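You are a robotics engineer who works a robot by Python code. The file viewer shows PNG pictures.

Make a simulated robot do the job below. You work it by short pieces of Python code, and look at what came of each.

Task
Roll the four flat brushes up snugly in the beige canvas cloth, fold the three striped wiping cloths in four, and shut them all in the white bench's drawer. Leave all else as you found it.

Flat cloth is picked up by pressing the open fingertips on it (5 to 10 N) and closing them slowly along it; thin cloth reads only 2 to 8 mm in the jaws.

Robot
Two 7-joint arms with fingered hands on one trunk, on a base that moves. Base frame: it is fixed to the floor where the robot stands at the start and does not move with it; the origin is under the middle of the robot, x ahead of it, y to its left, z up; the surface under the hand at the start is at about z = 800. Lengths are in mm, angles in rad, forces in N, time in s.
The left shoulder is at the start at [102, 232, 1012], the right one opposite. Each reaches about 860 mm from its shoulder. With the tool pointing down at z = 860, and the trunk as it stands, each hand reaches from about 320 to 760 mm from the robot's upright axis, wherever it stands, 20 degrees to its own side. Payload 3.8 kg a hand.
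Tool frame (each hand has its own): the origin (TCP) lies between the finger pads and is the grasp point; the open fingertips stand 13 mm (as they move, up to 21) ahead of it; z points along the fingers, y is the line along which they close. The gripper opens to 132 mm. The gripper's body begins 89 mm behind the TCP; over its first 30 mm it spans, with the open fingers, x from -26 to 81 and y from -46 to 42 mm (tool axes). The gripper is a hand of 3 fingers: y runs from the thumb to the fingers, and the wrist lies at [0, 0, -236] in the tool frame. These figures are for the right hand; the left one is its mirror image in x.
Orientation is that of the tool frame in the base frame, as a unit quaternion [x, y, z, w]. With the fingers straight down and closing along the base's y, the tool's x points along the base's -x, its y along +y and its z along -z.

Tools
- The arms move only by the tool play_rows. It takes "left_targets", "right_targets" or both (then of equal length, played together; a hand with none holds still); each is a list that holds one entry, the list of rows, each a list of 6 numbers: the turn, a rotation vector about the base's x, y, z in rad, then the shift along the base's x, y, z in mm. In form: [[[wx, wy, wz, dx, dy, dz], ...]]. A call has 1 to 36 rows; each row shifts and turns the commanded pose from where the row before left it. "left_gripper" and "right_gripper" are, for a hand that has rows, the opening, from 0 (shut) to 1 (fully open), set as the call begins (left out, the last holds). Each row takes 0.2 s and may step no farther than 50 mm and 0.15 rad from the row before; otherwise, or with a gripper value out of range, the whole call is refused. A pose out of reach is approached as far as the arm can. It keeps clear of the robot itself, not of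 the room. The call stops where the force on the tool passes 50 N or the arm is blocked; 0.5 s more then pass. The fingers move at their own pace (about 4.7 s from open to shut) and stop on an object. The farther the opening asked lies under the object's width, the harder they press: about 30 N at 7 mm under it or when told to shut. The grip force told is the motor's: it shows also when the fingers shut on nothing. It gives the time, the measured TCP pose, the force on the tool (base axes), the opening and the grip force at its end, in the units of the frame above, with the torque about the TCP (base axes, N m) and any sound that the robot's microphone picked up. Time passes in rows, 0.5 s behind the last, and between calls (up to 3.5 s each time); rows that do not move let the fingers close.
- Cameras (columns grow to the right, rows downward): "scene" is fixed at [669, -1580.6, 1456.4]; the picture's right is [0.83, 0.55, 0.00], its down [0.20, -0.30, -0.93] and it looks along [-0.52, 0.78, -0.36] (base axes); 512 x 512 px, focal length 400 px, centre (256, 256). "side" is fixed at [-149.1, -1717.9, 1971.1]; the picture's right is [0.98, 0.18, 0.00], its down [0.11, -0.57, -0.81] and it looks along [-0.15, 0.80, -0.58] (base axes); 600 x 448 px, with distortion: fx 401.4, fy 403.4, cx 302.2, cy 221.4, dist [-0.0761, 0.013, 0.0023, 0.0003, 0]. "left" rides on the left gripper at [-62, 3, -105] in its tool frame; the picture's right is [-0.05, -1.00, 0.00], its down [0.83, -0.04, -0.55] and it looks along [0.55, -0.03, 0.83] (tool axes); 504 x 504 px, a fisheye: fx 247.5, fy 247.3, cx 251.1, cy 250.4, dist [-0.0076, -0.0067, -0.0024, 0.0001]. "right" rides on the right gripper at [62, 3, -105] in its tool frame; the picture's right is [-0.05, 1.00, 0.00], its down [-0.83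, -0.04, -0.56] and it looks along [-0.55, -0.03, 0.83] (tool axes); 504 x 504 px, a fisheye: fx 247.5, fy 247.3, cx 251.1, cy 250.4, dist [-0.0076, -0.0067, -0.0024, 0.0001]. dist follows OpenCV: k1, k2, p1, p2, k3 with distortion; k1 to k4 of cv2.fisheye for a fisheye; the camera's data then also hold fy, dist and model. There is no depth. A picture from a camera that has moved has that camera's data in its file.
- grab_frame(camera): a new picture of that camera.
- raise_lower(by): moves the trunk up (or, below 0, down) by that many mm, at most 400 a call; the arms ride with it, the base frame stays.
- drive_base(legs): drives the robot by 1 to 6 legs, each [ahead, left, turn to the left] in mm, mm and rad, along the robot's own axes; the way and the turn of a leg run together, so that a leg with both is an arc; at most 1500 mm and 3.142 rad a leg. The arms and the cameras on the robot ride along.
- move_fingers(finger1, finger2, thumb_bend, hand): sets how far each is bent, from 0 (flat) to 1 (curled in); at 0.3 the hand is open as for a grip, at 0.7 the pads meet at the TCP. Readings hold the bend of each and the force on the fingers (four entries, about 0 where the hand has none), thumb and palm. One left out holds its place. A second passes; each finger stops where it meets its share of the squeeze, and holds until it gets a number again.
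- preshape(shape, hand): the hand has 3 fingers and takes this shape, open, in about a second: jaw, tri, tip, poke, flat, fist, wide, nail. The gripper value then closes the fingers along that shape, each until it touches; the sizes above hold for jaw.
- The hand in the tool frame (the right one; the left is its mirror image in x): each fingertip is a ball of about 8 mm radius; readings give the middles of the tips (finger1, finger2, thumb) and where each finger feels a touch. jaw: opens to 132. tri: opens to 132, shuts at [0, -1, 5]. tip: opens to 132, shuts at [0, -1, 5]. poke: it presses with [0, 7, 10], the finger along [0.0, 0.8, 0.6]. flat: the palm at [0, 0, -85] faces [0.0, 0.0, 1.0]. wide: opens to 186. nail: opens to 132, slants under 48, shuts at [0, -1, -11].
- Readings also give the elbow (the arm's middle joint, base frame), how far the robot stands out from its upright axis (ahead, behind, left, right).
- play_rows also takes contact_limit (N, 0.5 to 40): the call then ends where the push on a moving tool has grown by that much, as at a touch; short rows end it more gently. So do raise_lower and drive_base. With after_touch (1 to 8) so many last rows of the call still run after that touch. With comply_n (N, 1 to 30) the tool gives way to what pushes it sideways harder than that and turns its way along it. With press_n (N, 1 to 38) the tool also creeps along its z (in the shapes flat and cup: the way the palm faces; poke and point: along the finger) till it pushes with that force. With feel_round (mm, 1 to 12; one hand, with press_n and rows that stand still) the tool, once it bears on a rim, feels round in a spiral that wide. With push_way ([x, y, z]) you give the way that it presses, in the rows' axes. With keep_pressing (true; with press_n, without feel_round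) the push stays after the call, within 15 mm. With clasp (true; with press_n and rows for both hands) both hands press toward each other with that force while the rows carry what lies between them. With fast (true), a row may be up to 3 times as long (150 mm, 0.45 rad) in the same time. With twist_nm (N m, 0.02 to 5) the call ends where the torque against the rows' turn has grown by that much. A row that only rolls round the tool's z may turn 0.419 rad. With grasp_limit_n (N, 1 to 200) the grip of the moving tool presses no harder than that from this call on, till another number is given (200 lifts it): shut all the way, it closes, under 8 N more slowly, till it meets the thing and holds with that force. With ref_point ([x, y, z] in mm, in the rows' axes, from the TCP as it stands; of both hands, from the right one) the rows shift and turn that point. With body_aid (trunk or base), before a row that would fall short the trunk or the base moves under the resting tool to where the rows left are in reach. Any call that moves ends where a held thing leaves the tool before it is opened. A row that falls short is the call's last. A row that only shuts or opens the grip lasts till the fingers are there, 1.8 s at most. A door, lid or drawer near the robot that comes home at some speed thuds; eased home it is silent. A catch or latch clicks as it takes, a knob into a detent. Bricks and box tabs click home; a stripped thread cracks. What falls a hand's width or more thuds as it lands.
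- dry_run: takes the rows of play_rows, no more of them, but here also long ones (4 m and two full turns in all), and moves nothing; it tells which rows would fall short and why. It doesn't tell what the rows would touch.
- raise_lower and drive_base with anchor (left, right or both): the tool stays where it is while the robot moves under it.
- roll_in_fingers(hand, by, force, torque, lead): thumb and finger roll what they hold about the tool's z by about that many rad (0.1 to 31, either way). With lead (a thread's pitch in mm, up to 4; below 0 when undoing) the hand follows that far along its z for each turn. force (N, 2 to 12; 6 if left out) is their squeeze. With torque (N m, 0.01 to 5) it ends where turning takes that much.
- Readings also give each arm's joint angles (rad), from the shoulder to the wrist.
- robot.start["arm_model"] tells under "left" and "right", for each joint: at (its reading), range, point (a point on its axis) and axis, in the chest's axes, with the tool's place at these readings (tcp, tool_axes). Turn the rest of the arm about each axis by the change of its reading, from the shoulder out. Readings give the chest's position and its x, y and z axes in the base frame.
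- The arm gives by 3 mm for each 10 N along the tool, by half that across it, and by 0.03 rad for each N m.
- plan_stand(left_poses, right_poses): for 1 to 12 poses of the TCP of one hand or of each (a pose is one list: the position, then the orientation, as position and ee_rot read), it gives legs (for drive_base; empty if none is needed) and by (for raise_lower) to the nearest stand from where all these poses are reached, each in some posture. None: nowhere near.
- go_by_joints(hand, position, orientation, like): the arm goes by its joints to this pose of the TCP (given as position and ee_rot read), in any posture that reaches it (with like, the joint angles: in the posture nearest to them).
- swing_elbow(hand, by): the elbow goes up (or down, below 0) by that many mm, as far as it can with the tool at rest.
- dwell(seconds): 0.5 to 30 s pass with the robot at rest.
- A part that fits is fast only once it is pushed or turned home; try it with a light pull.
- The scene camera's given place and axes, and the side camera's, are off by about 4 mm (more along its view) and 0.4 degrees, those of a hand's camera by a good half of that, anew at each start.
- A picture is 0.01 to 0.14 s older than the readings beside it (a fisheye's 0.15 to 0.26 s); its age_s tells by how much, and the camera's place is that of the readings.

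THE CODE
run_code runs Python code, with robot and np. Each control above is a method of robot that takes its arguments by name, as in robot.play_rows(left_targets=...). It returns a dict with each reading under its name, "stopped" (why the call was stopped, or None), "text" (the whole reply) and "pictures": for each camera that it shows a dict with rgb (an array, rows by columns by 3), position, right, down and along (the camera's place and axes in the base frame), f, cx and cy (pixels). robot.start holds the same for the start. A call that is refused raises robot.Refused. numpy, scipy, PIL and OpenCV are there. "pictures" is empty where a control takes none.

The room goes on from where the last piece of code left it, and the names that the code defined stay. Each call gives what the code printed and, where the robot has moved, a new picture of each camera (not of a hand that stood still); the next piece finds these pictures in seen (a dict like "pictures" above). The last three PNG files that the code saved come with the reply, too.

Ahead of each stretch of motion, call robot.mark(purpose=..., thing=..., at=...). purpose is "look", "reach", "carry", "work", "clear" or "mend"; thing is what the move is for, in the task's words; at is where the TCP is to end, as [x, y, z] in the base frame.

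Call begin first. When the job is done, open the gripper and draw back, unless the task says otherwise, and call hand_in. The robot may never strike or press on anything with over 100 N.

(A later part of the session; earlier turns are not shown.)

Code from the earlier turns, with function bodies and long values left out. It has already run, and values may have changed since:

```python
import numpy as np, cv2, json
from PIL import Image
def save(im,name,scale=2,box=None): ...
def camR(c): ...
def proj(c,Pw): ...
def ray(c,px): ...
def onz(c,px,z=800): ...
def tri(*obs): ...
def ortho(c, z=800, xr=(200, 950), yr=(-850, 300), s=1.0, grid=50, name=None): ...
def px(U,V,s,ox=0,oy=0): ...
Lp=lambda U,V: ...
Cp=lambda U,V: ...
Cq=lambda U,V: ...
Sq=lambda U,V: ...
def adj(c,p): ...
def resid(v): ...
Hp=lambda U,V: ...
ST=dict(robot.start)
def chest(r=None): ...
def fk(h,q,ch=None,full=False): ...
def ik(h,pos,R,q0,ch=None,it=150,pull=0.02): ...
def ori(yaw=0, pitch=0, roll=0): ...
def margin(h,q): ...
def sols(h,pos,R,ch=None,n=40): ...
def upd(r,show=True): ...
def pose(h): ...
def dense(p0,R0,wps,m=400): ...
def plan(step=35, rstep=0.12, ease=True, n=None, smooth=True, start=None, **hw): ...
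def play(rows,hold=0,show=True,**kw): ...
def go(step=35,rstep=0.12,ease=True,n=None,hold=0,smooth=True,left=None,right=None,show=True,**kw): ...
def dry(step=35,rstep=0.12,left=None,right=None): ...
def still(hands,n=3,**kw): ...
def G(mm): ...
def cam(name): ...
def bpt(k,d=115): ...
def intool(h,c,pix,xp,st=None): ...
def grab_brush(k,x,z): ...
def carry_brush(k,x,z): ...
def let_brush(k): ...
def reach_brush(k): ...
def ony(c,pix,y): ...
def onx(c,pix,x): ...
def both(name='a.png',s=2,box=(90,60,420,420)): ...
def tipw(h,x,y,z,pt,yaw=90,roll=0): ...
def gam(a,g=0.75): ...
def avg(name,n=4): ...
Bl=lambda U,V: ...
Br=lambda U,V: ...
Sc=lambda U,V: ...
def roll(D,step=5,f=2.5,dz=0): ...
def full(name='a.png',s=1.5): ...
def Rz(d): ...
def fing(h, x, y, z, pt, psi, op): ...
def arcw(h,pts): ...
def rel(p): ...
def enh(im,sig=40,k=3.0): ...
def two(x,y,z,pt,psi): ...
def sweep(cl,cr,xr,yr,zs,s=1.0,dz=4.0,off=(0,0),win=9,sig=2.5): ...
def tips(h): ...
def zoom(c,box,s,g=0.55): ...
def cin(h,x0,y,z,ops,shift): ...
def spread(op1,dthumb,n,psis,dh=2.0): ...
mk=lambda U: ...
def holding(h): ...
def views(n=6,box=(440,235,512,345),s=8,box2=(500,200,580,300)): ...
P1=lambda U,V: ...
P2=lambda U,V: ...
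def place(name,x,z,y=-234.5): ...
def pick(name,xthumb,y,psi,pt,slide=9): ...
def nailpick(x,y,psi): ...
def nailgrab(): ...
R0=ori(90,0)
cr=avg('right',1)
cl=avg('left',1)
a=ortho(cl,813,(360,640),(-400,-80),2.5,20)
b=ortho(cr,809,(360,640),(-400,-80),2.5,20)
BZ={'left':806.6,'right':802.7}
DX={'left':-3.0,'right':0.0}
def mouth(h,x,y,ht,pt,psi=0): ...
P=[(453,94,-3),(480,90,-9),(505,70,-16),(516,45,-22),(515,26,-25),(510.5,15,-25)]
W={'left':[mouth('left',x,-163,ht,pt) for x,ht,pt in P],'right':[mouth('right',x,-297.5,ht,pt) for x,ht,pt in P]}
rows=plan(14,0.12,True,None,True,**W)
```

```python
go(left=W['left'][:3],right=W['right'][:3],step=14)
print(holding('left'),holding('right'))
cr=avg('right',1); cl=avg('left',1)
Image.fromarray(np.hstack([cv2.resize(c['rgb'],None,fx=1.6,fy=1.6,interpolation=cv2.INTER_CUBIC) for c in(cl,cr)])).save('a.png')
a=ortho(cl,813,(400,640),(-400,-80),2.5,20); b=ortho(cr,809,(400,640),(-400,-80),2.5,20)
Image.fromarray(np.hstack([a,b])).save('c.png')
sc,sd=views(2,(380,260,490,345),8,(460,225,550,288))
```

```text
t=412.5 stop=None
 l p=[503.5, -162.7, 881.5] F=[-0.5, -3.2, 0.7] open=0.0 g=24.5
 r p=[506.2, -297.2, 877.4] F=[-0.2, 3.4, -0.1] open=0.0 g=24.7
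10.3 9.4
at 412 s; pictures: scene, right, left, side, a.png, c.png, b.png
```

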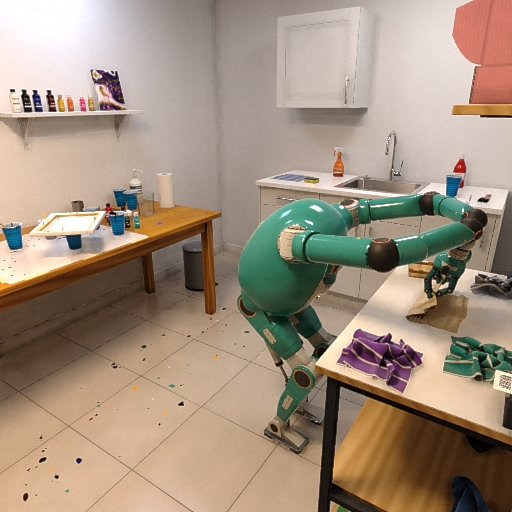

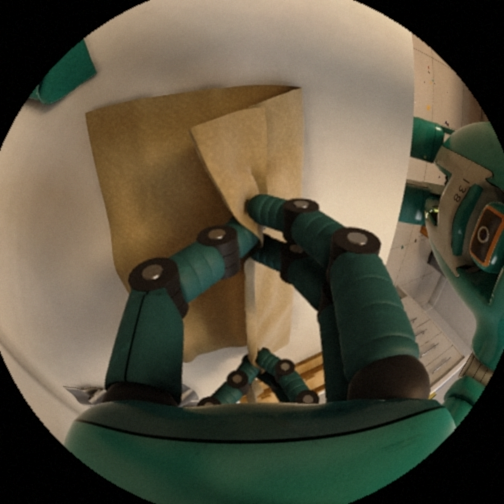

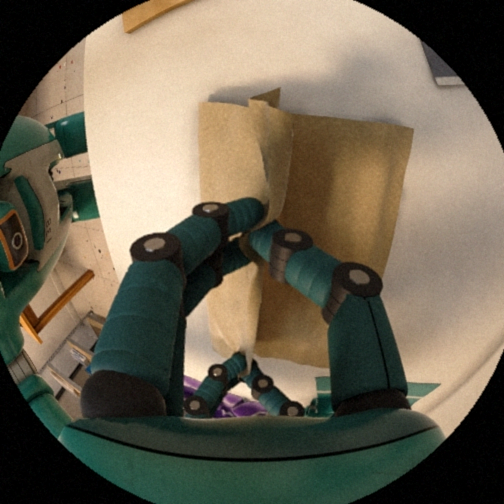

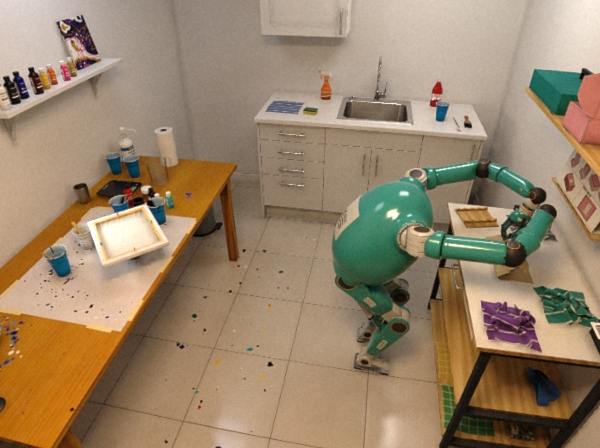

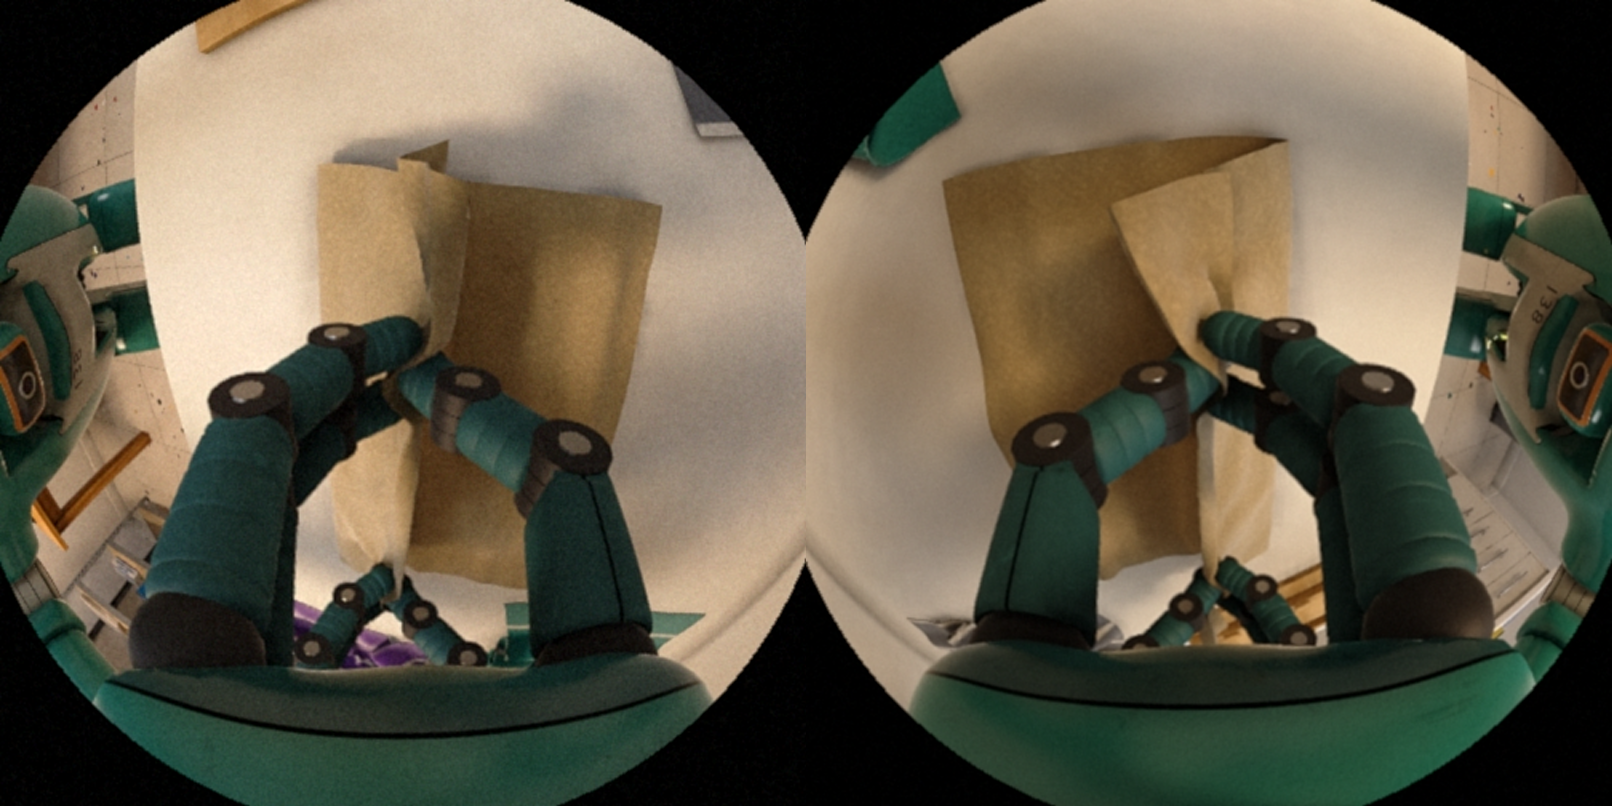

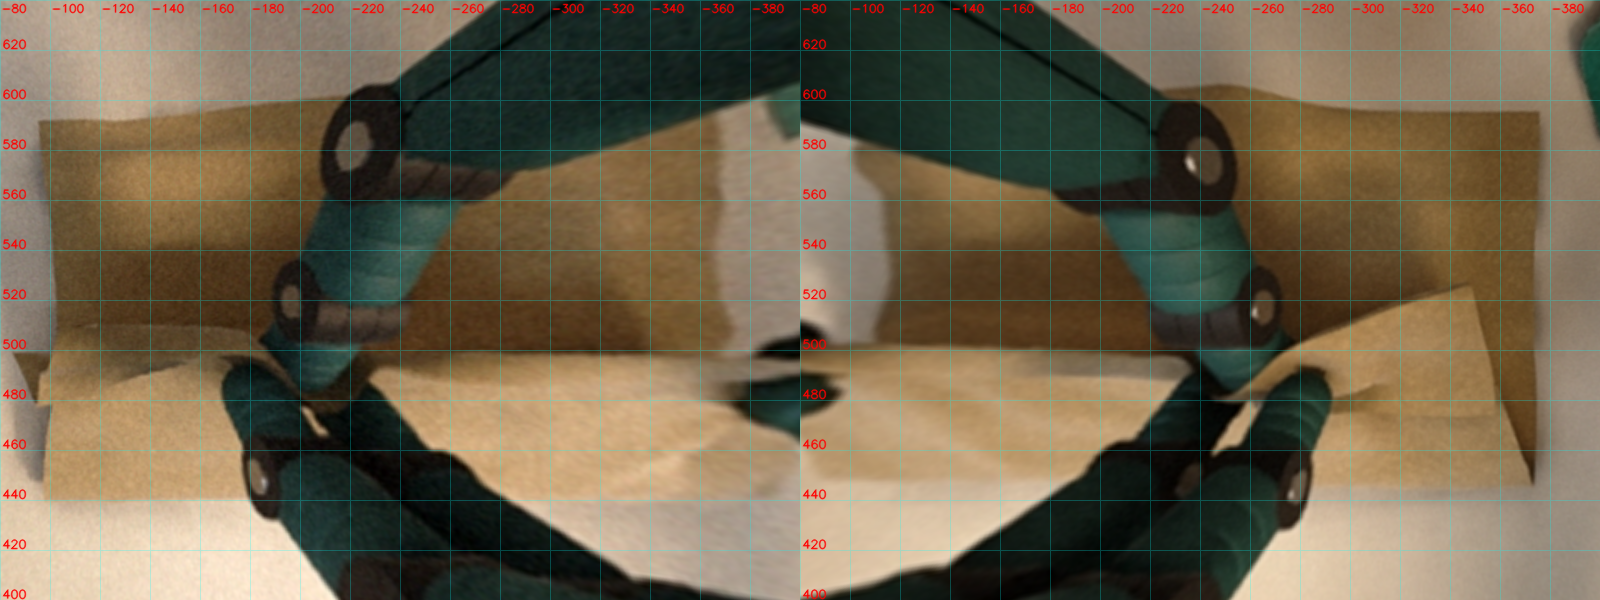

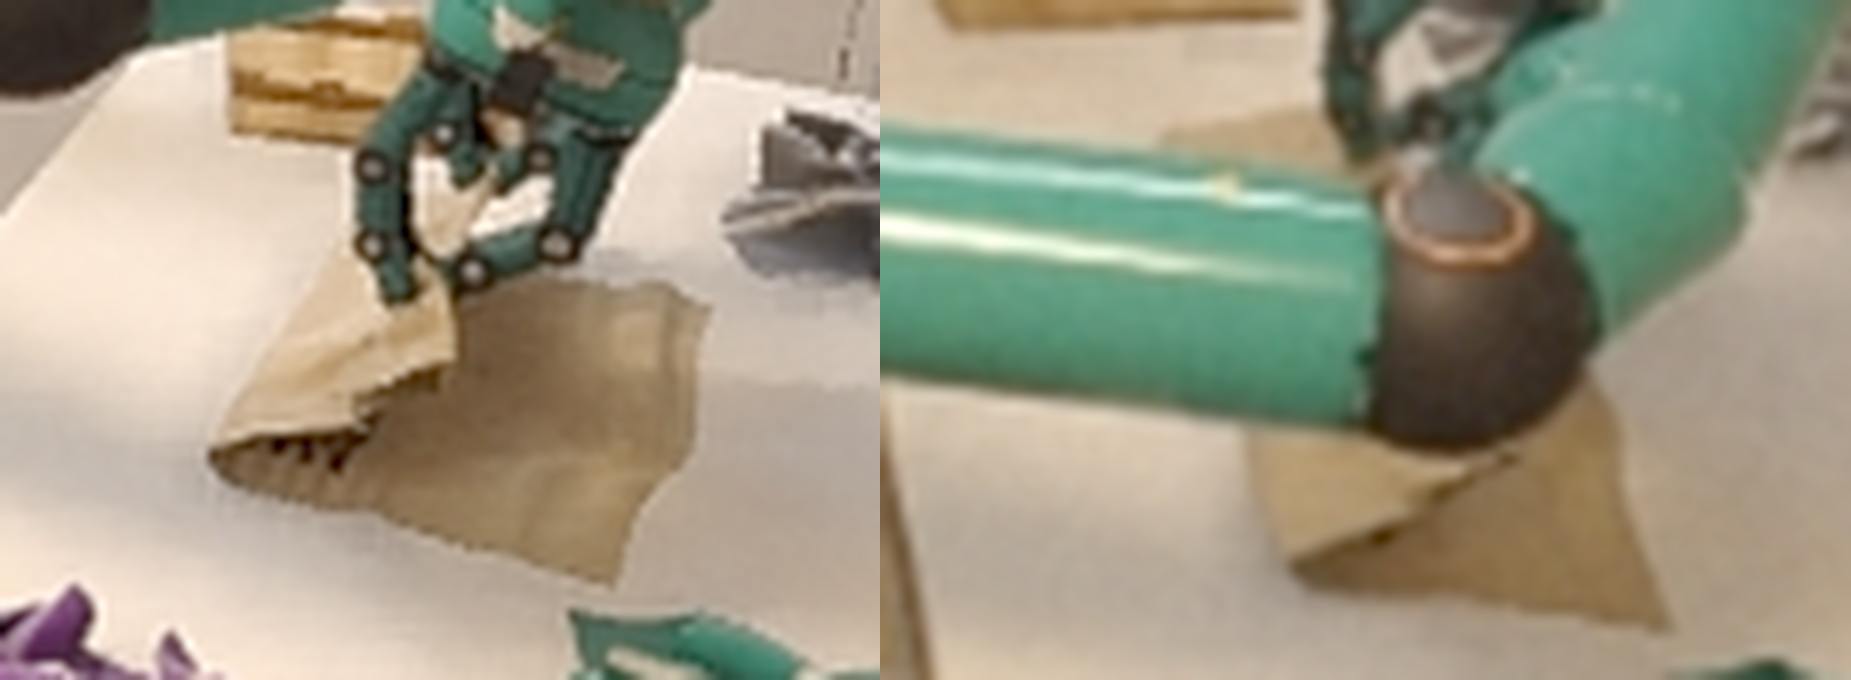

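```python
go(left=W['left'][3:],right=W['right'][3:],step=12)
print(holding('left'),holding('right'),tips('left').round(1).tolist(),tips('right').round(1).tolist())
cr=avg('right',1); cl=avg('left',1)
def hands(cl,cr,s=1.6,name='a.png'):
    Image.fromarray(np.hstack([cv2.resize(c['rgb'],None,fx=s,fy=s,interpolation=cv2.INTER_CUBIC) for c in(cl,cr)])).save(name)
hands(cl,cr)
a=ortho(cl,818,(400,640),(-400,-80),2.5,20); b=ortho(cr,814,(400,640),(-400,-80),2.5,20)
Image.fromarray(np.hstack([a,b])).save('c.png')
sc,sd=views(2,(390,270,480,340),10,(470,235,545,290))
```

```text
t=414.2 stop=None
 l p=[509.6, -163.0, 826.5] F=[0.0, -4.2, 1.1] open=0.0 g=25.3
 r p=[513.5, -297.7, 822.5] F=[0.4, 4.1, 0.7] open=0.0 g=25.1
10.3 9.4 [[504.8, -150.6, 821.8], [501.4, -174.7, 823.8], [512.9, -162.9, 819.3]] [[505.9, -309.6, 820.1], [506.3, -285.8, 819.6], [514.7, -297.4, 816.0]]
at 414 s; pictures: scene, right, left, side, a.png, c.png, b.png
```

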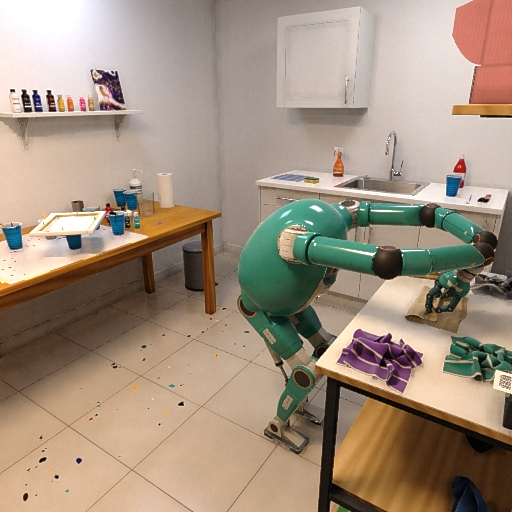

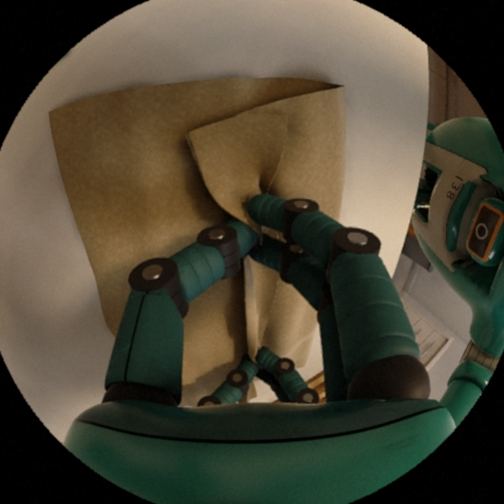

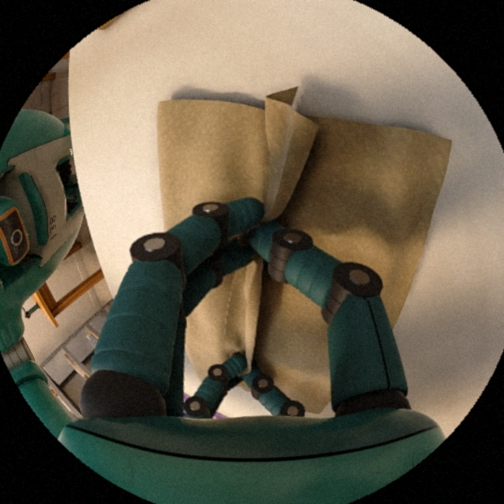

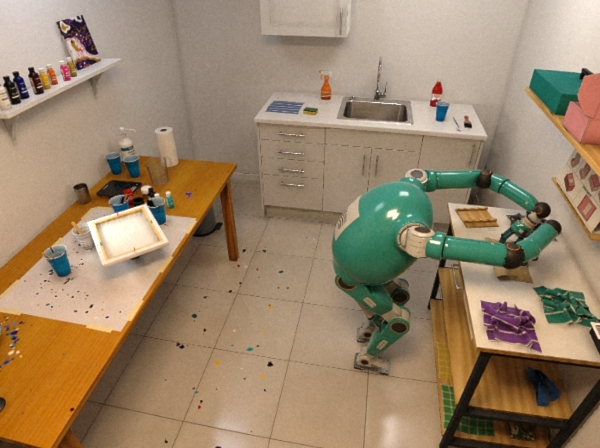

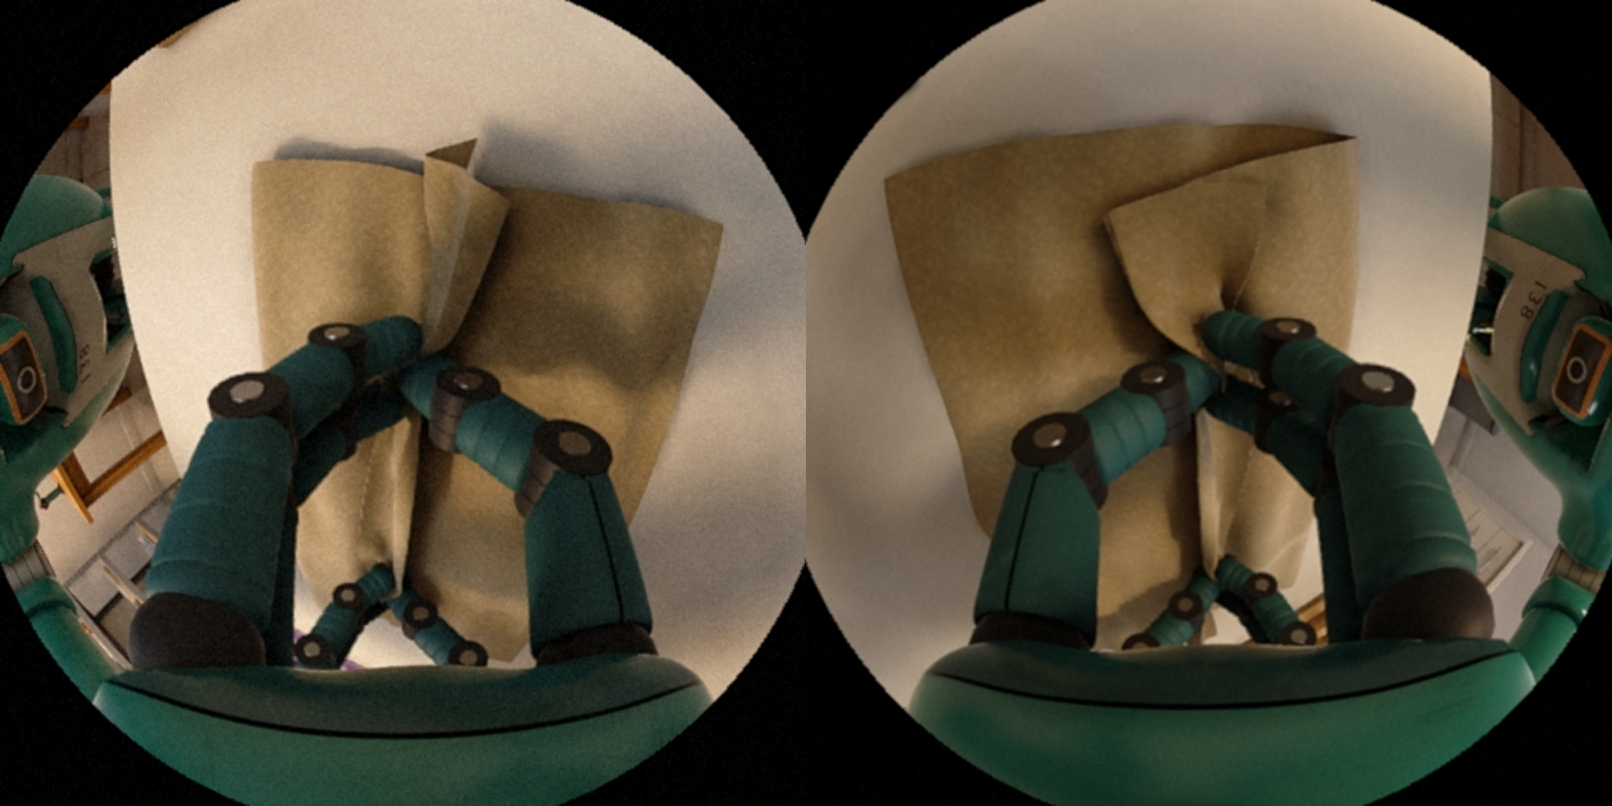

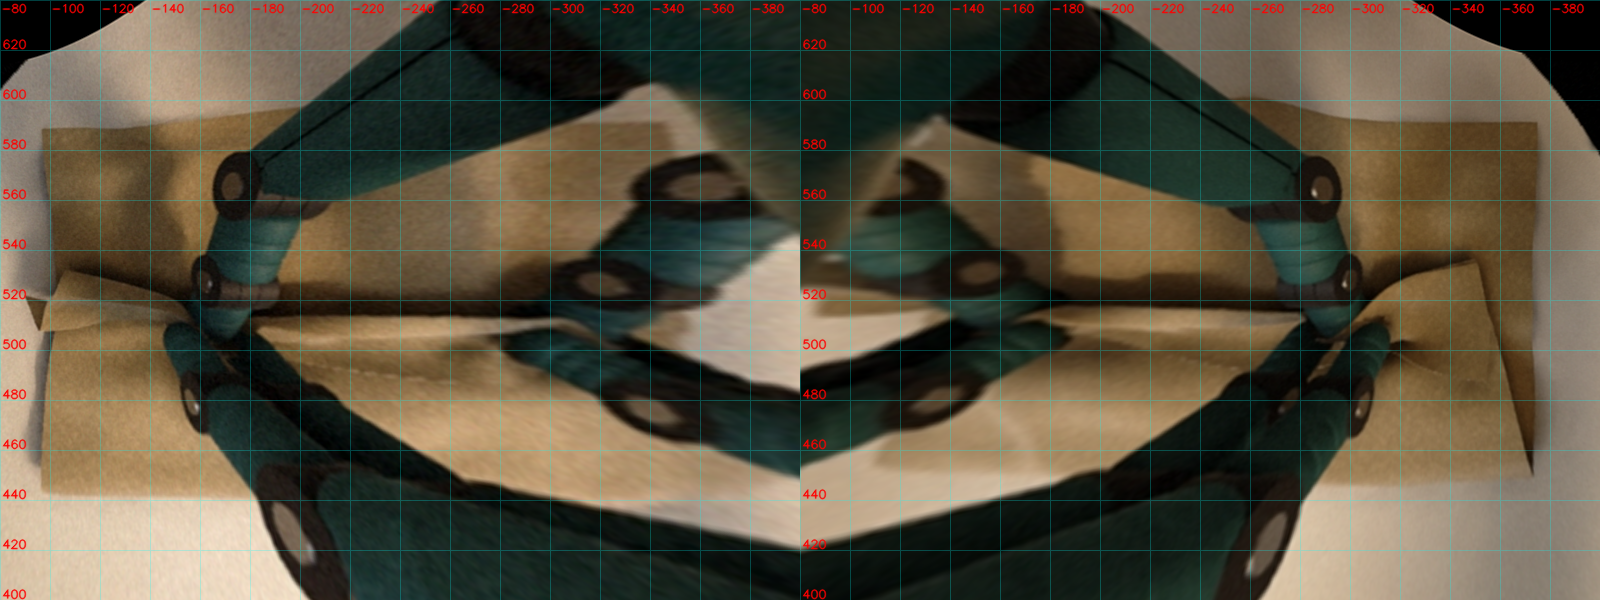

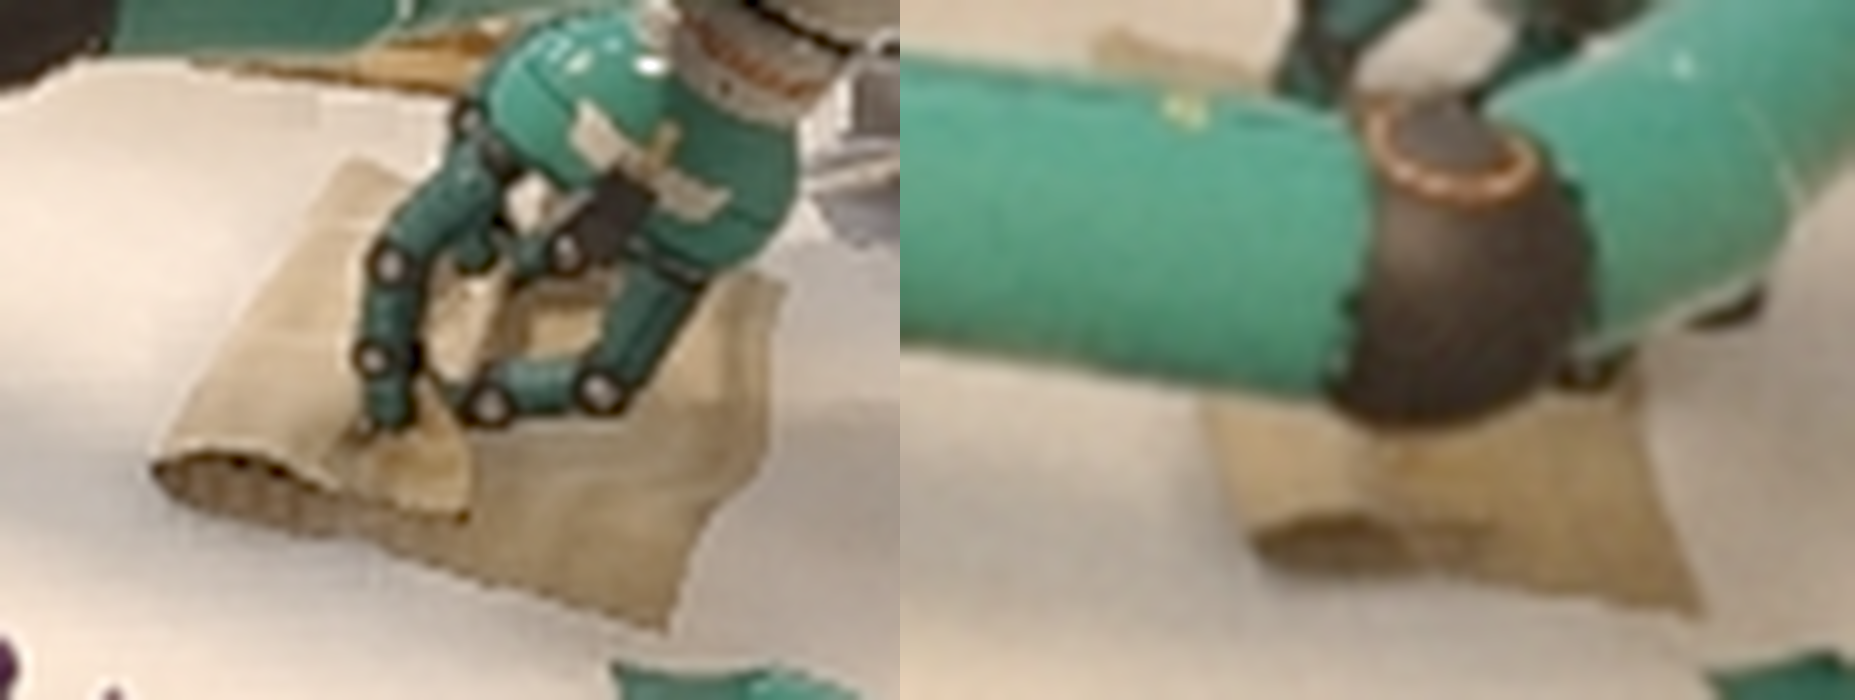

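```python
robot.mark(purpose='clear',thing='hem of the beige canvas cloth',at=[530,-315,865])
go(left=[mouth('left',512,-163,19,-22)],right=[mouth('right',512,-297.5,19,-22)],n=4,ease=False,left_gripper=G(17),right_gripper=G(17))
print(holding('left'),holding('right'))
robot.mark(purpose='reach',thing='far corners of the beige canvas cloth',at=[572,-349,850])
WL=[mouth('left',516,-162,42,-16),mouth('left',545,-140,62,-6,25),mouth('left',570,-120,52,0,45)]
WR=[mouth('right',516,-298,42,-16),mouth('right',545,-325,62,-6,-25),mouth('right',572,-349,52,0,-45)]
dry(25,0.12,WL,WR)
go(left=WL,right=WR,step=25,left_gripper=G(32),right_gripper=G(32))
cr=avg('right',2); cl=avg('left',2); hands(cl,cr)
a=ortho(cl,808,(400,660),(-260,-40),3.2,20); b=ortho(cr,804,(400,660),(-430,-210),3.2,20)
Image.fromarray(np.hstack([a,b])).save('c.png')
sc,sd=views(3,(390,270,480,340),10,(470,235,545,290))
```

```text
t=415.4 stop=None
 l p=[510.3, -161.5, 829.3] F=[-0.9, -0.2, 0.6] open=18.5 g=0.1
 r p=[513.7, -298.8, 826.7] F=[-0.1, 0.3, 0.0] open=17.5 g=0.1
34.5 34.5
10 rows: every row is in reach
left fingertips at the last pose, as now bent (base frame): [[547.0, -124.0, 859.0], [564.0, -141.0, 859.0], [580.0, -107.0, 860.0]]
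right fingertips at the last pose, as now bent (base frame): [[551.0, -345.0, 854.0], [568.0, -328.0, 854.0], [585.0, -361.0, 855.0]]
t=417.7 stop=None
 l p=[567.7, -120.3, 864.2] F=[-0.5, -0.4, 0.6] open=32.0 g=0.0
 r p=[571.9, -348.9, 859.2] F=[-0.1, 0.4, 0.1] open=31.5 g=0.1
at 418 s; pictures: scene, right, left, side, a.png, c.png, b.png
```

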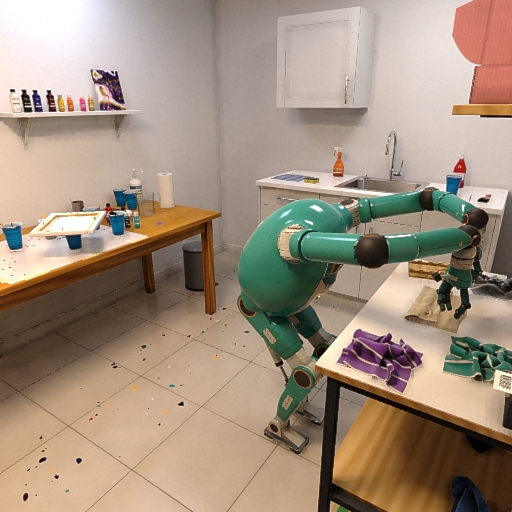

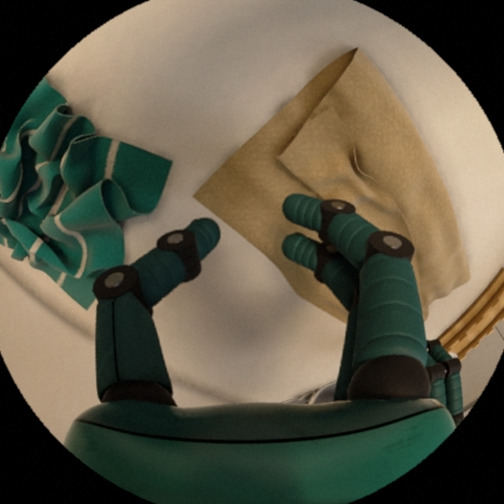

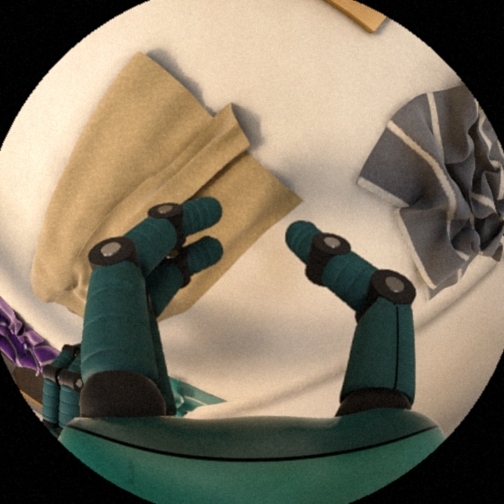

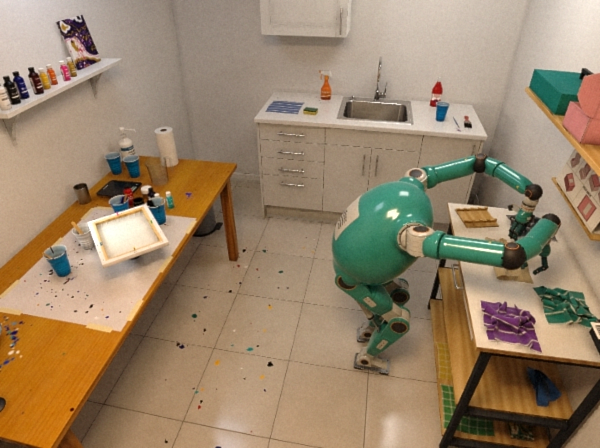

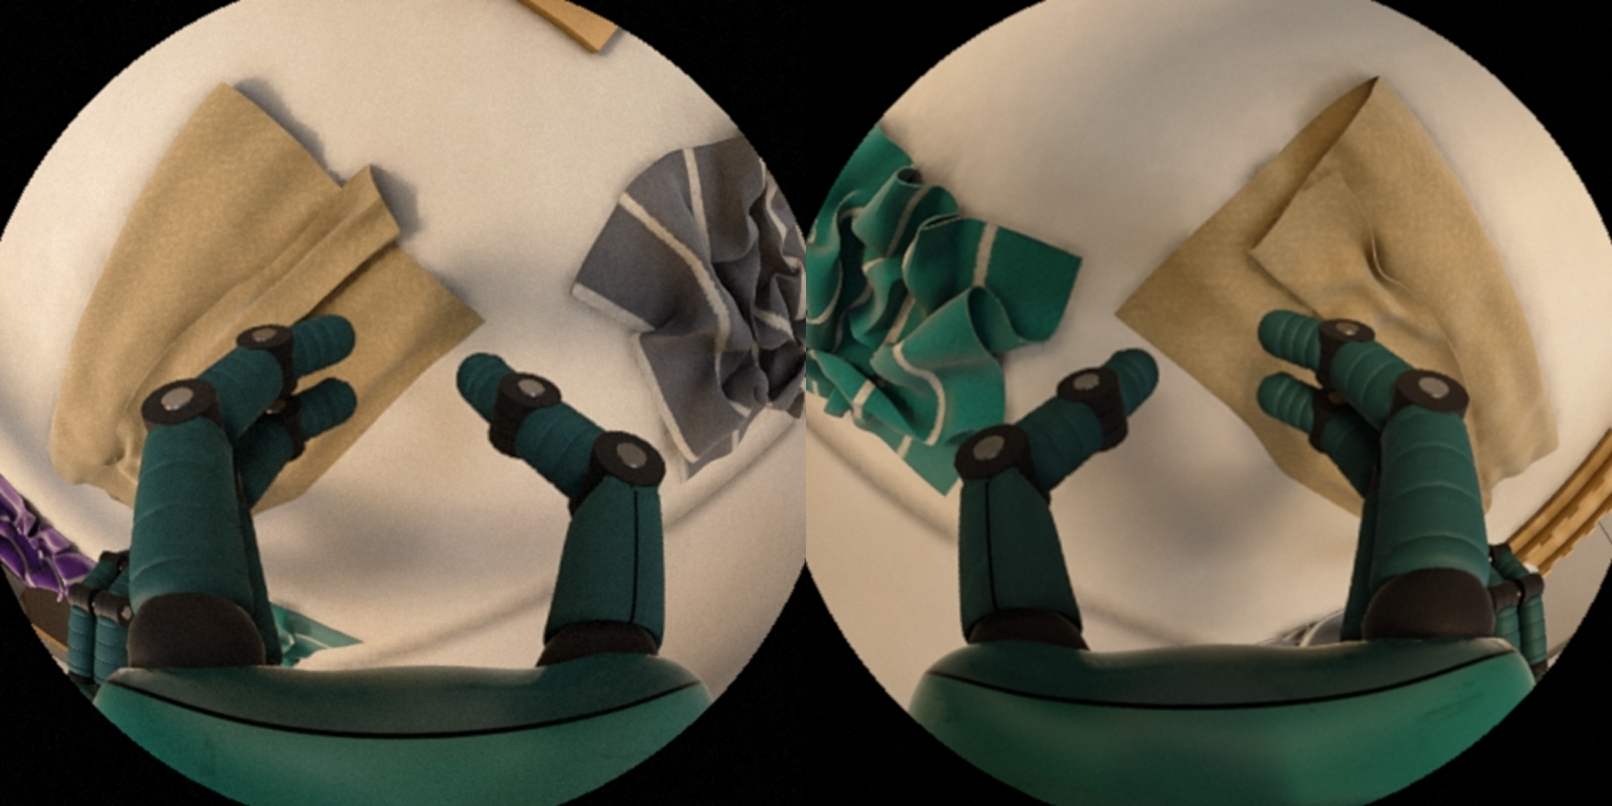

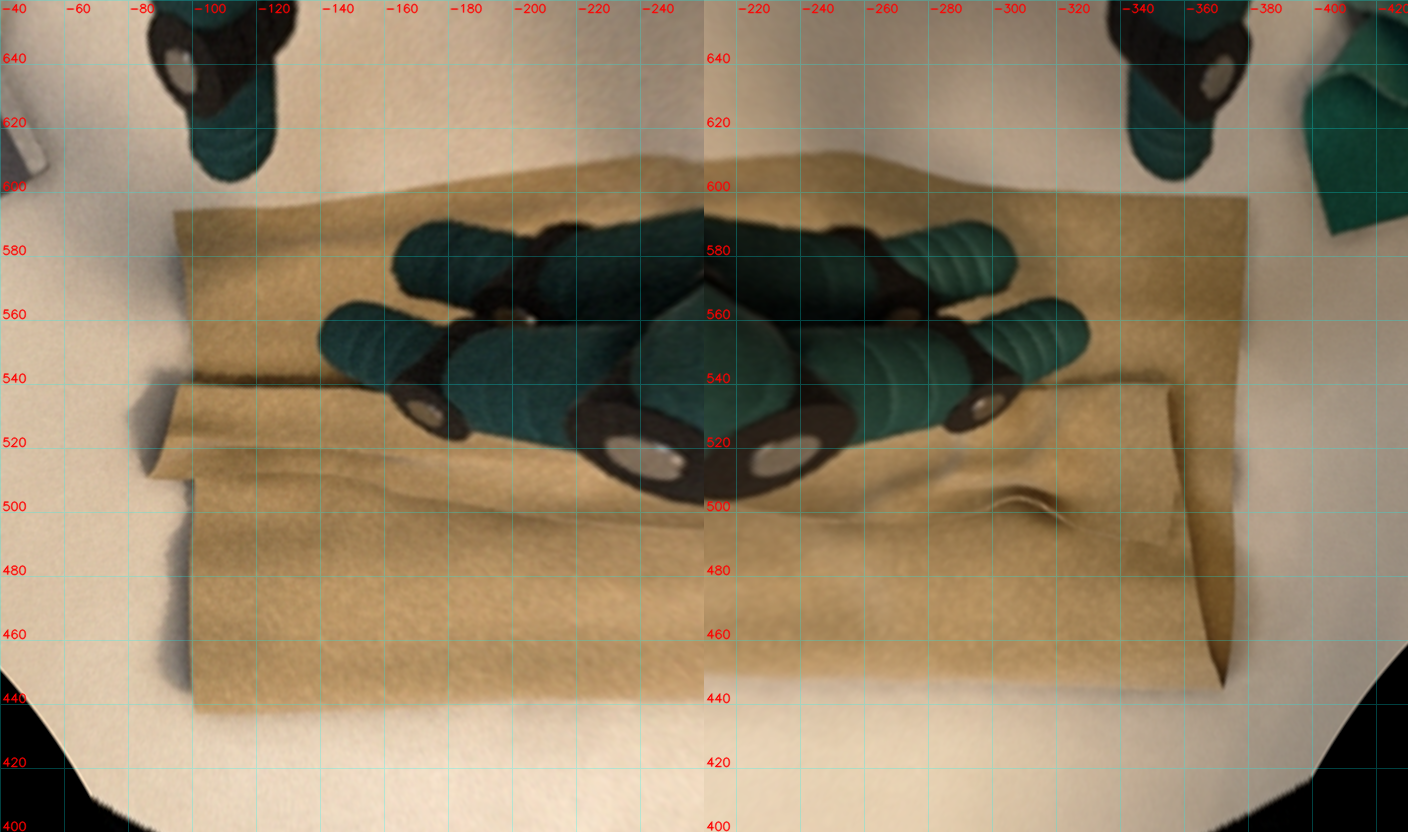

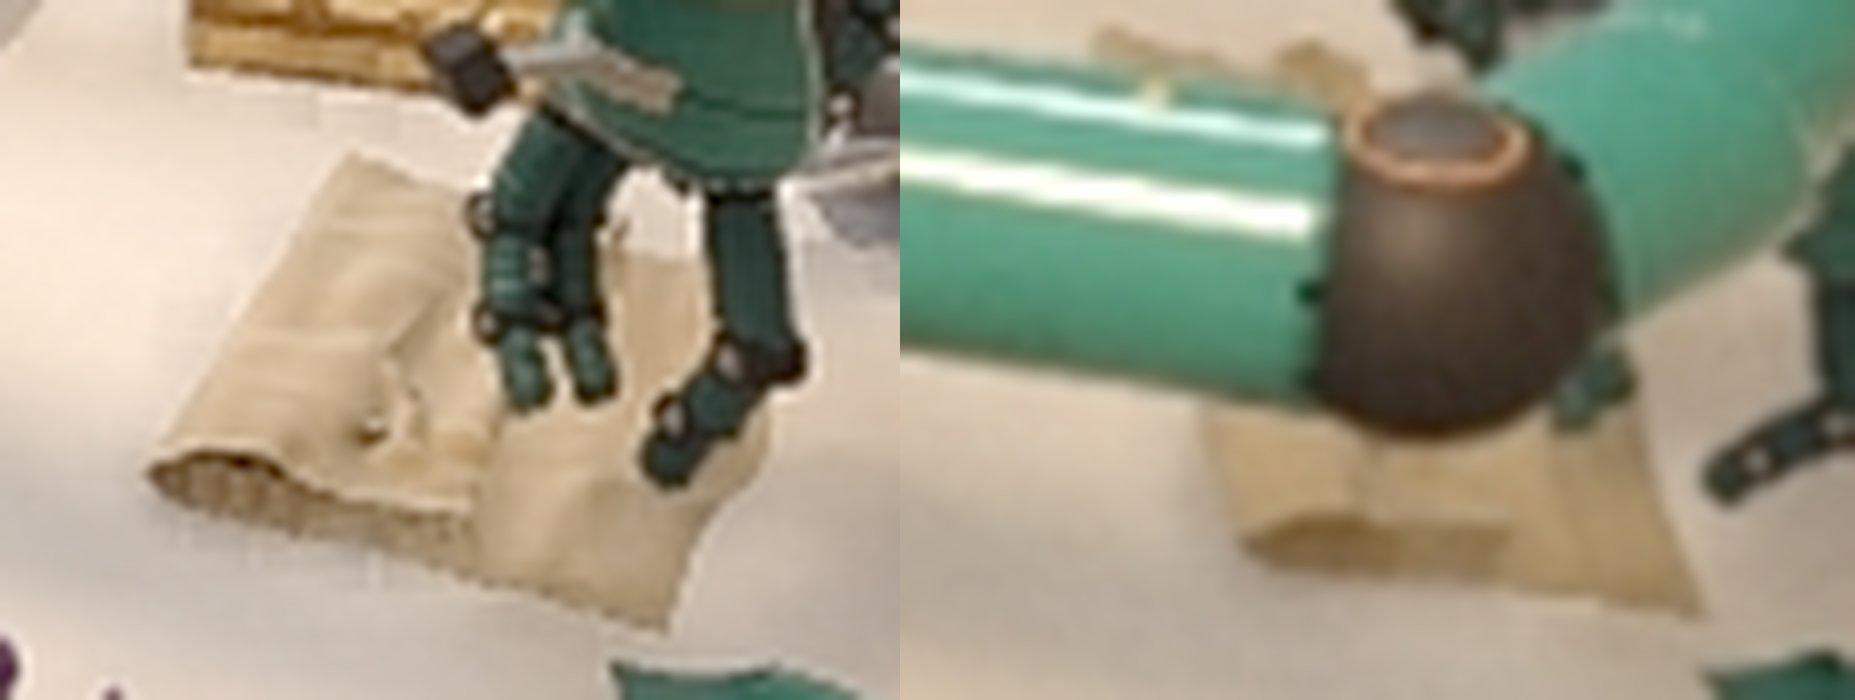

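```python
robot.mark(purpose='reach',thing='far corners of the beige canvas cloth',at=[579,-357,817])
def tcp(h,x,y,z,pt=0,psi=0): return (np.array([x,y,z],float),Rz(psi)@ori(90,pt))
go(left=[tcp('left',574.7,-117,838,0,50),tcp('left',574.7,-117,822.5,0,50)],right=[tcp('right',579.2,-357,834,0,-50),tcp('right',579.2,-357,818.5,0,-50)],step=14,left_gripper=G(30),right_gripper=G(30))
def pinch(hs,shift=14,press=6,lim=25,n=6,pre=4):
    still(hs,pre,press_n=press,show=False)
    for h in hs: print(h,'pressed',tips(h).round(1).tolist(),ST[h+'_finger forces'],ST[h+'_force'])
    rows={}
    for h in hs:
        d=pose(h)[1][:,1].copy(); d[2]=0; d/=np.linalg.norm(d)   # toward the two fingers
        s=shift[h] if isinstance(shift,dict) else shift
        r=np.zeros((n+2,6)); r[:n,3:]=d*s/n; rows[h]=r
    play(rows,press_n=press,grasp_limit_n=lim,**{h+'_gripper':0 for h in hs})
    print('holding',[holding(h) for h in hs])
pinch(['left','right'])
cr=avg('right',1); cl=avg('left',1); hands(cl,cr)
```

```text
t=419.0 stop=None
 l p=[574.7, -116.9, 821.8] F=[-0.6, 0.0, 0.7] open=30.3 g=0.1
 r p=[579.3, -356.6, 818.3] F=[-0.2, 0.4, 0.1] open=29.9 g=0.1
left pressed [[550.8, -127.0, 815.6], [569.3, -142.3, 815.1], [589.8, -98.4, 816.2]] [0.0, 0.0, 0.1, 0.1, 0.0, 0.0] [-0.3, 0.3, 6.0]
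right pressed [[555.0, -346.8, 811.3], [573.7, -331.9, 811.1], [594.6, -375.5, 812.2]] [0.0, 0.0, 0.0, 0.1, 0.0, 0.0] [0.0, -0.5, 6.9]
t=422.3 stop=None
 l p=[564.9, -128.2, 822.0] F=[0.0, -0.1, 7.1] open=0.0 g=25.2
 r p=[570.3, -344.8, 817.7] F=[-0.8, 0.3, 7.0] open=0.0 g=21.7
holding [12.1, 10.8]
at 423 s; pictures: scene, right, left, side, a.png
```

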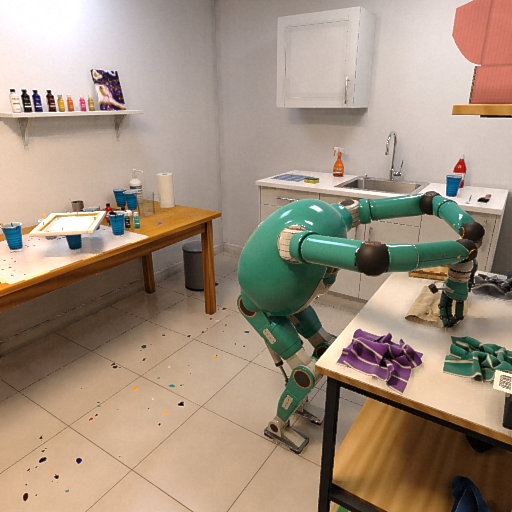

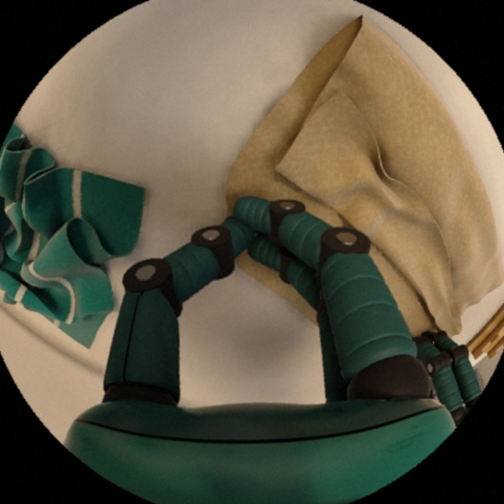

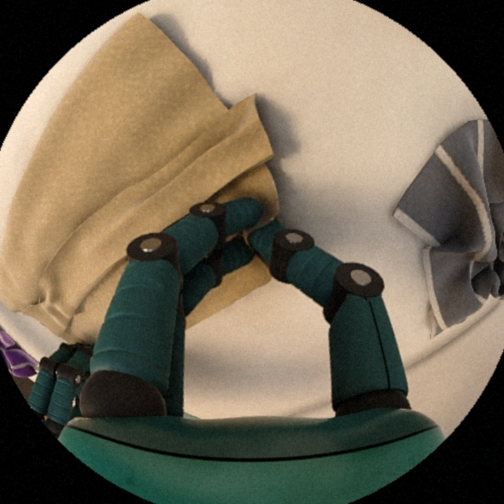

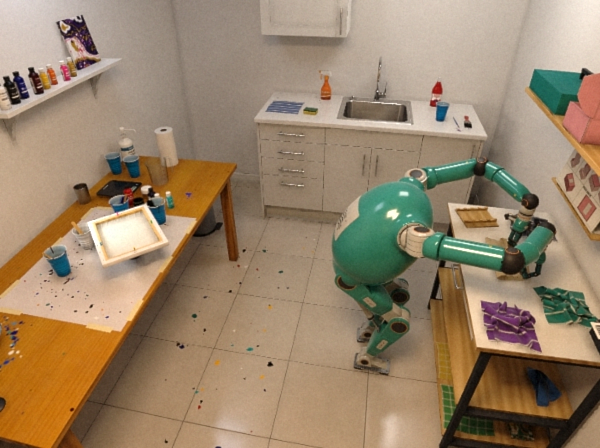

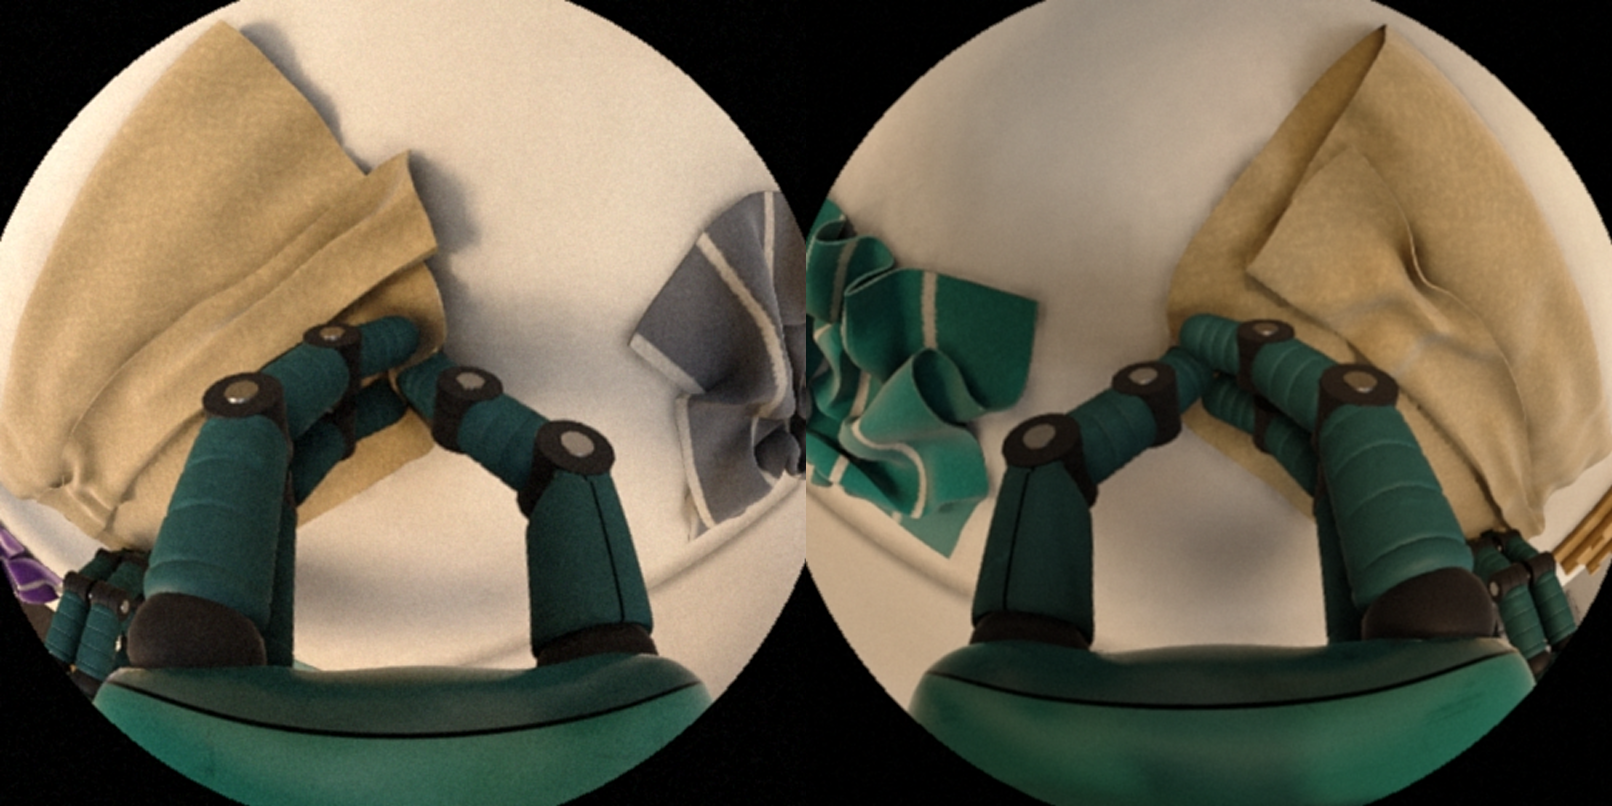

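```python
for h in('left','right'): print(h,ST[h+'_fingertips'],ST[h+'_finger forces'],ST[h+'_bend'],ST.get(h+'_touch'),ST[h+'_grasp_force'])
cr=avg('right',2); cl=avg('left',2)
Image.fromarray(np.hstack([zoom(cl,(190,150,330,310),5.5,0.6),zoom(cr,(180,150,320,310),5.5,0.6)])).save('a.png')
sc,sd=views(3,(410,285,480,340),12,(490,240,550,288))
```

```text
left [[-12.0, 4.7, 6.2], [11.8, 5.9, 5.9], [0.2, -6.8, 5.6]] [0.0, 0.0, 0.0, 0.0, 0.2, 0.0] [0.71, 0.7, 0.7] [None, None, [-0.1, -8.8, 16.2]] 25.2
right [[12.4, 1.2, 5.9], [-12.2, 4.9, 5.4], [0.4, -7.7, 4.7]] [0.0, 0.0, 0.0, 0.0, 0.0, 0.1] [0.72, 0.71, 0.7] [[11.9, 4.8, -9.9], [-10.5, 3.5, -10.2], [-0.1, -7.1, -11.7]] 21.7
at 423 s; pictures: a.png, b.png
```

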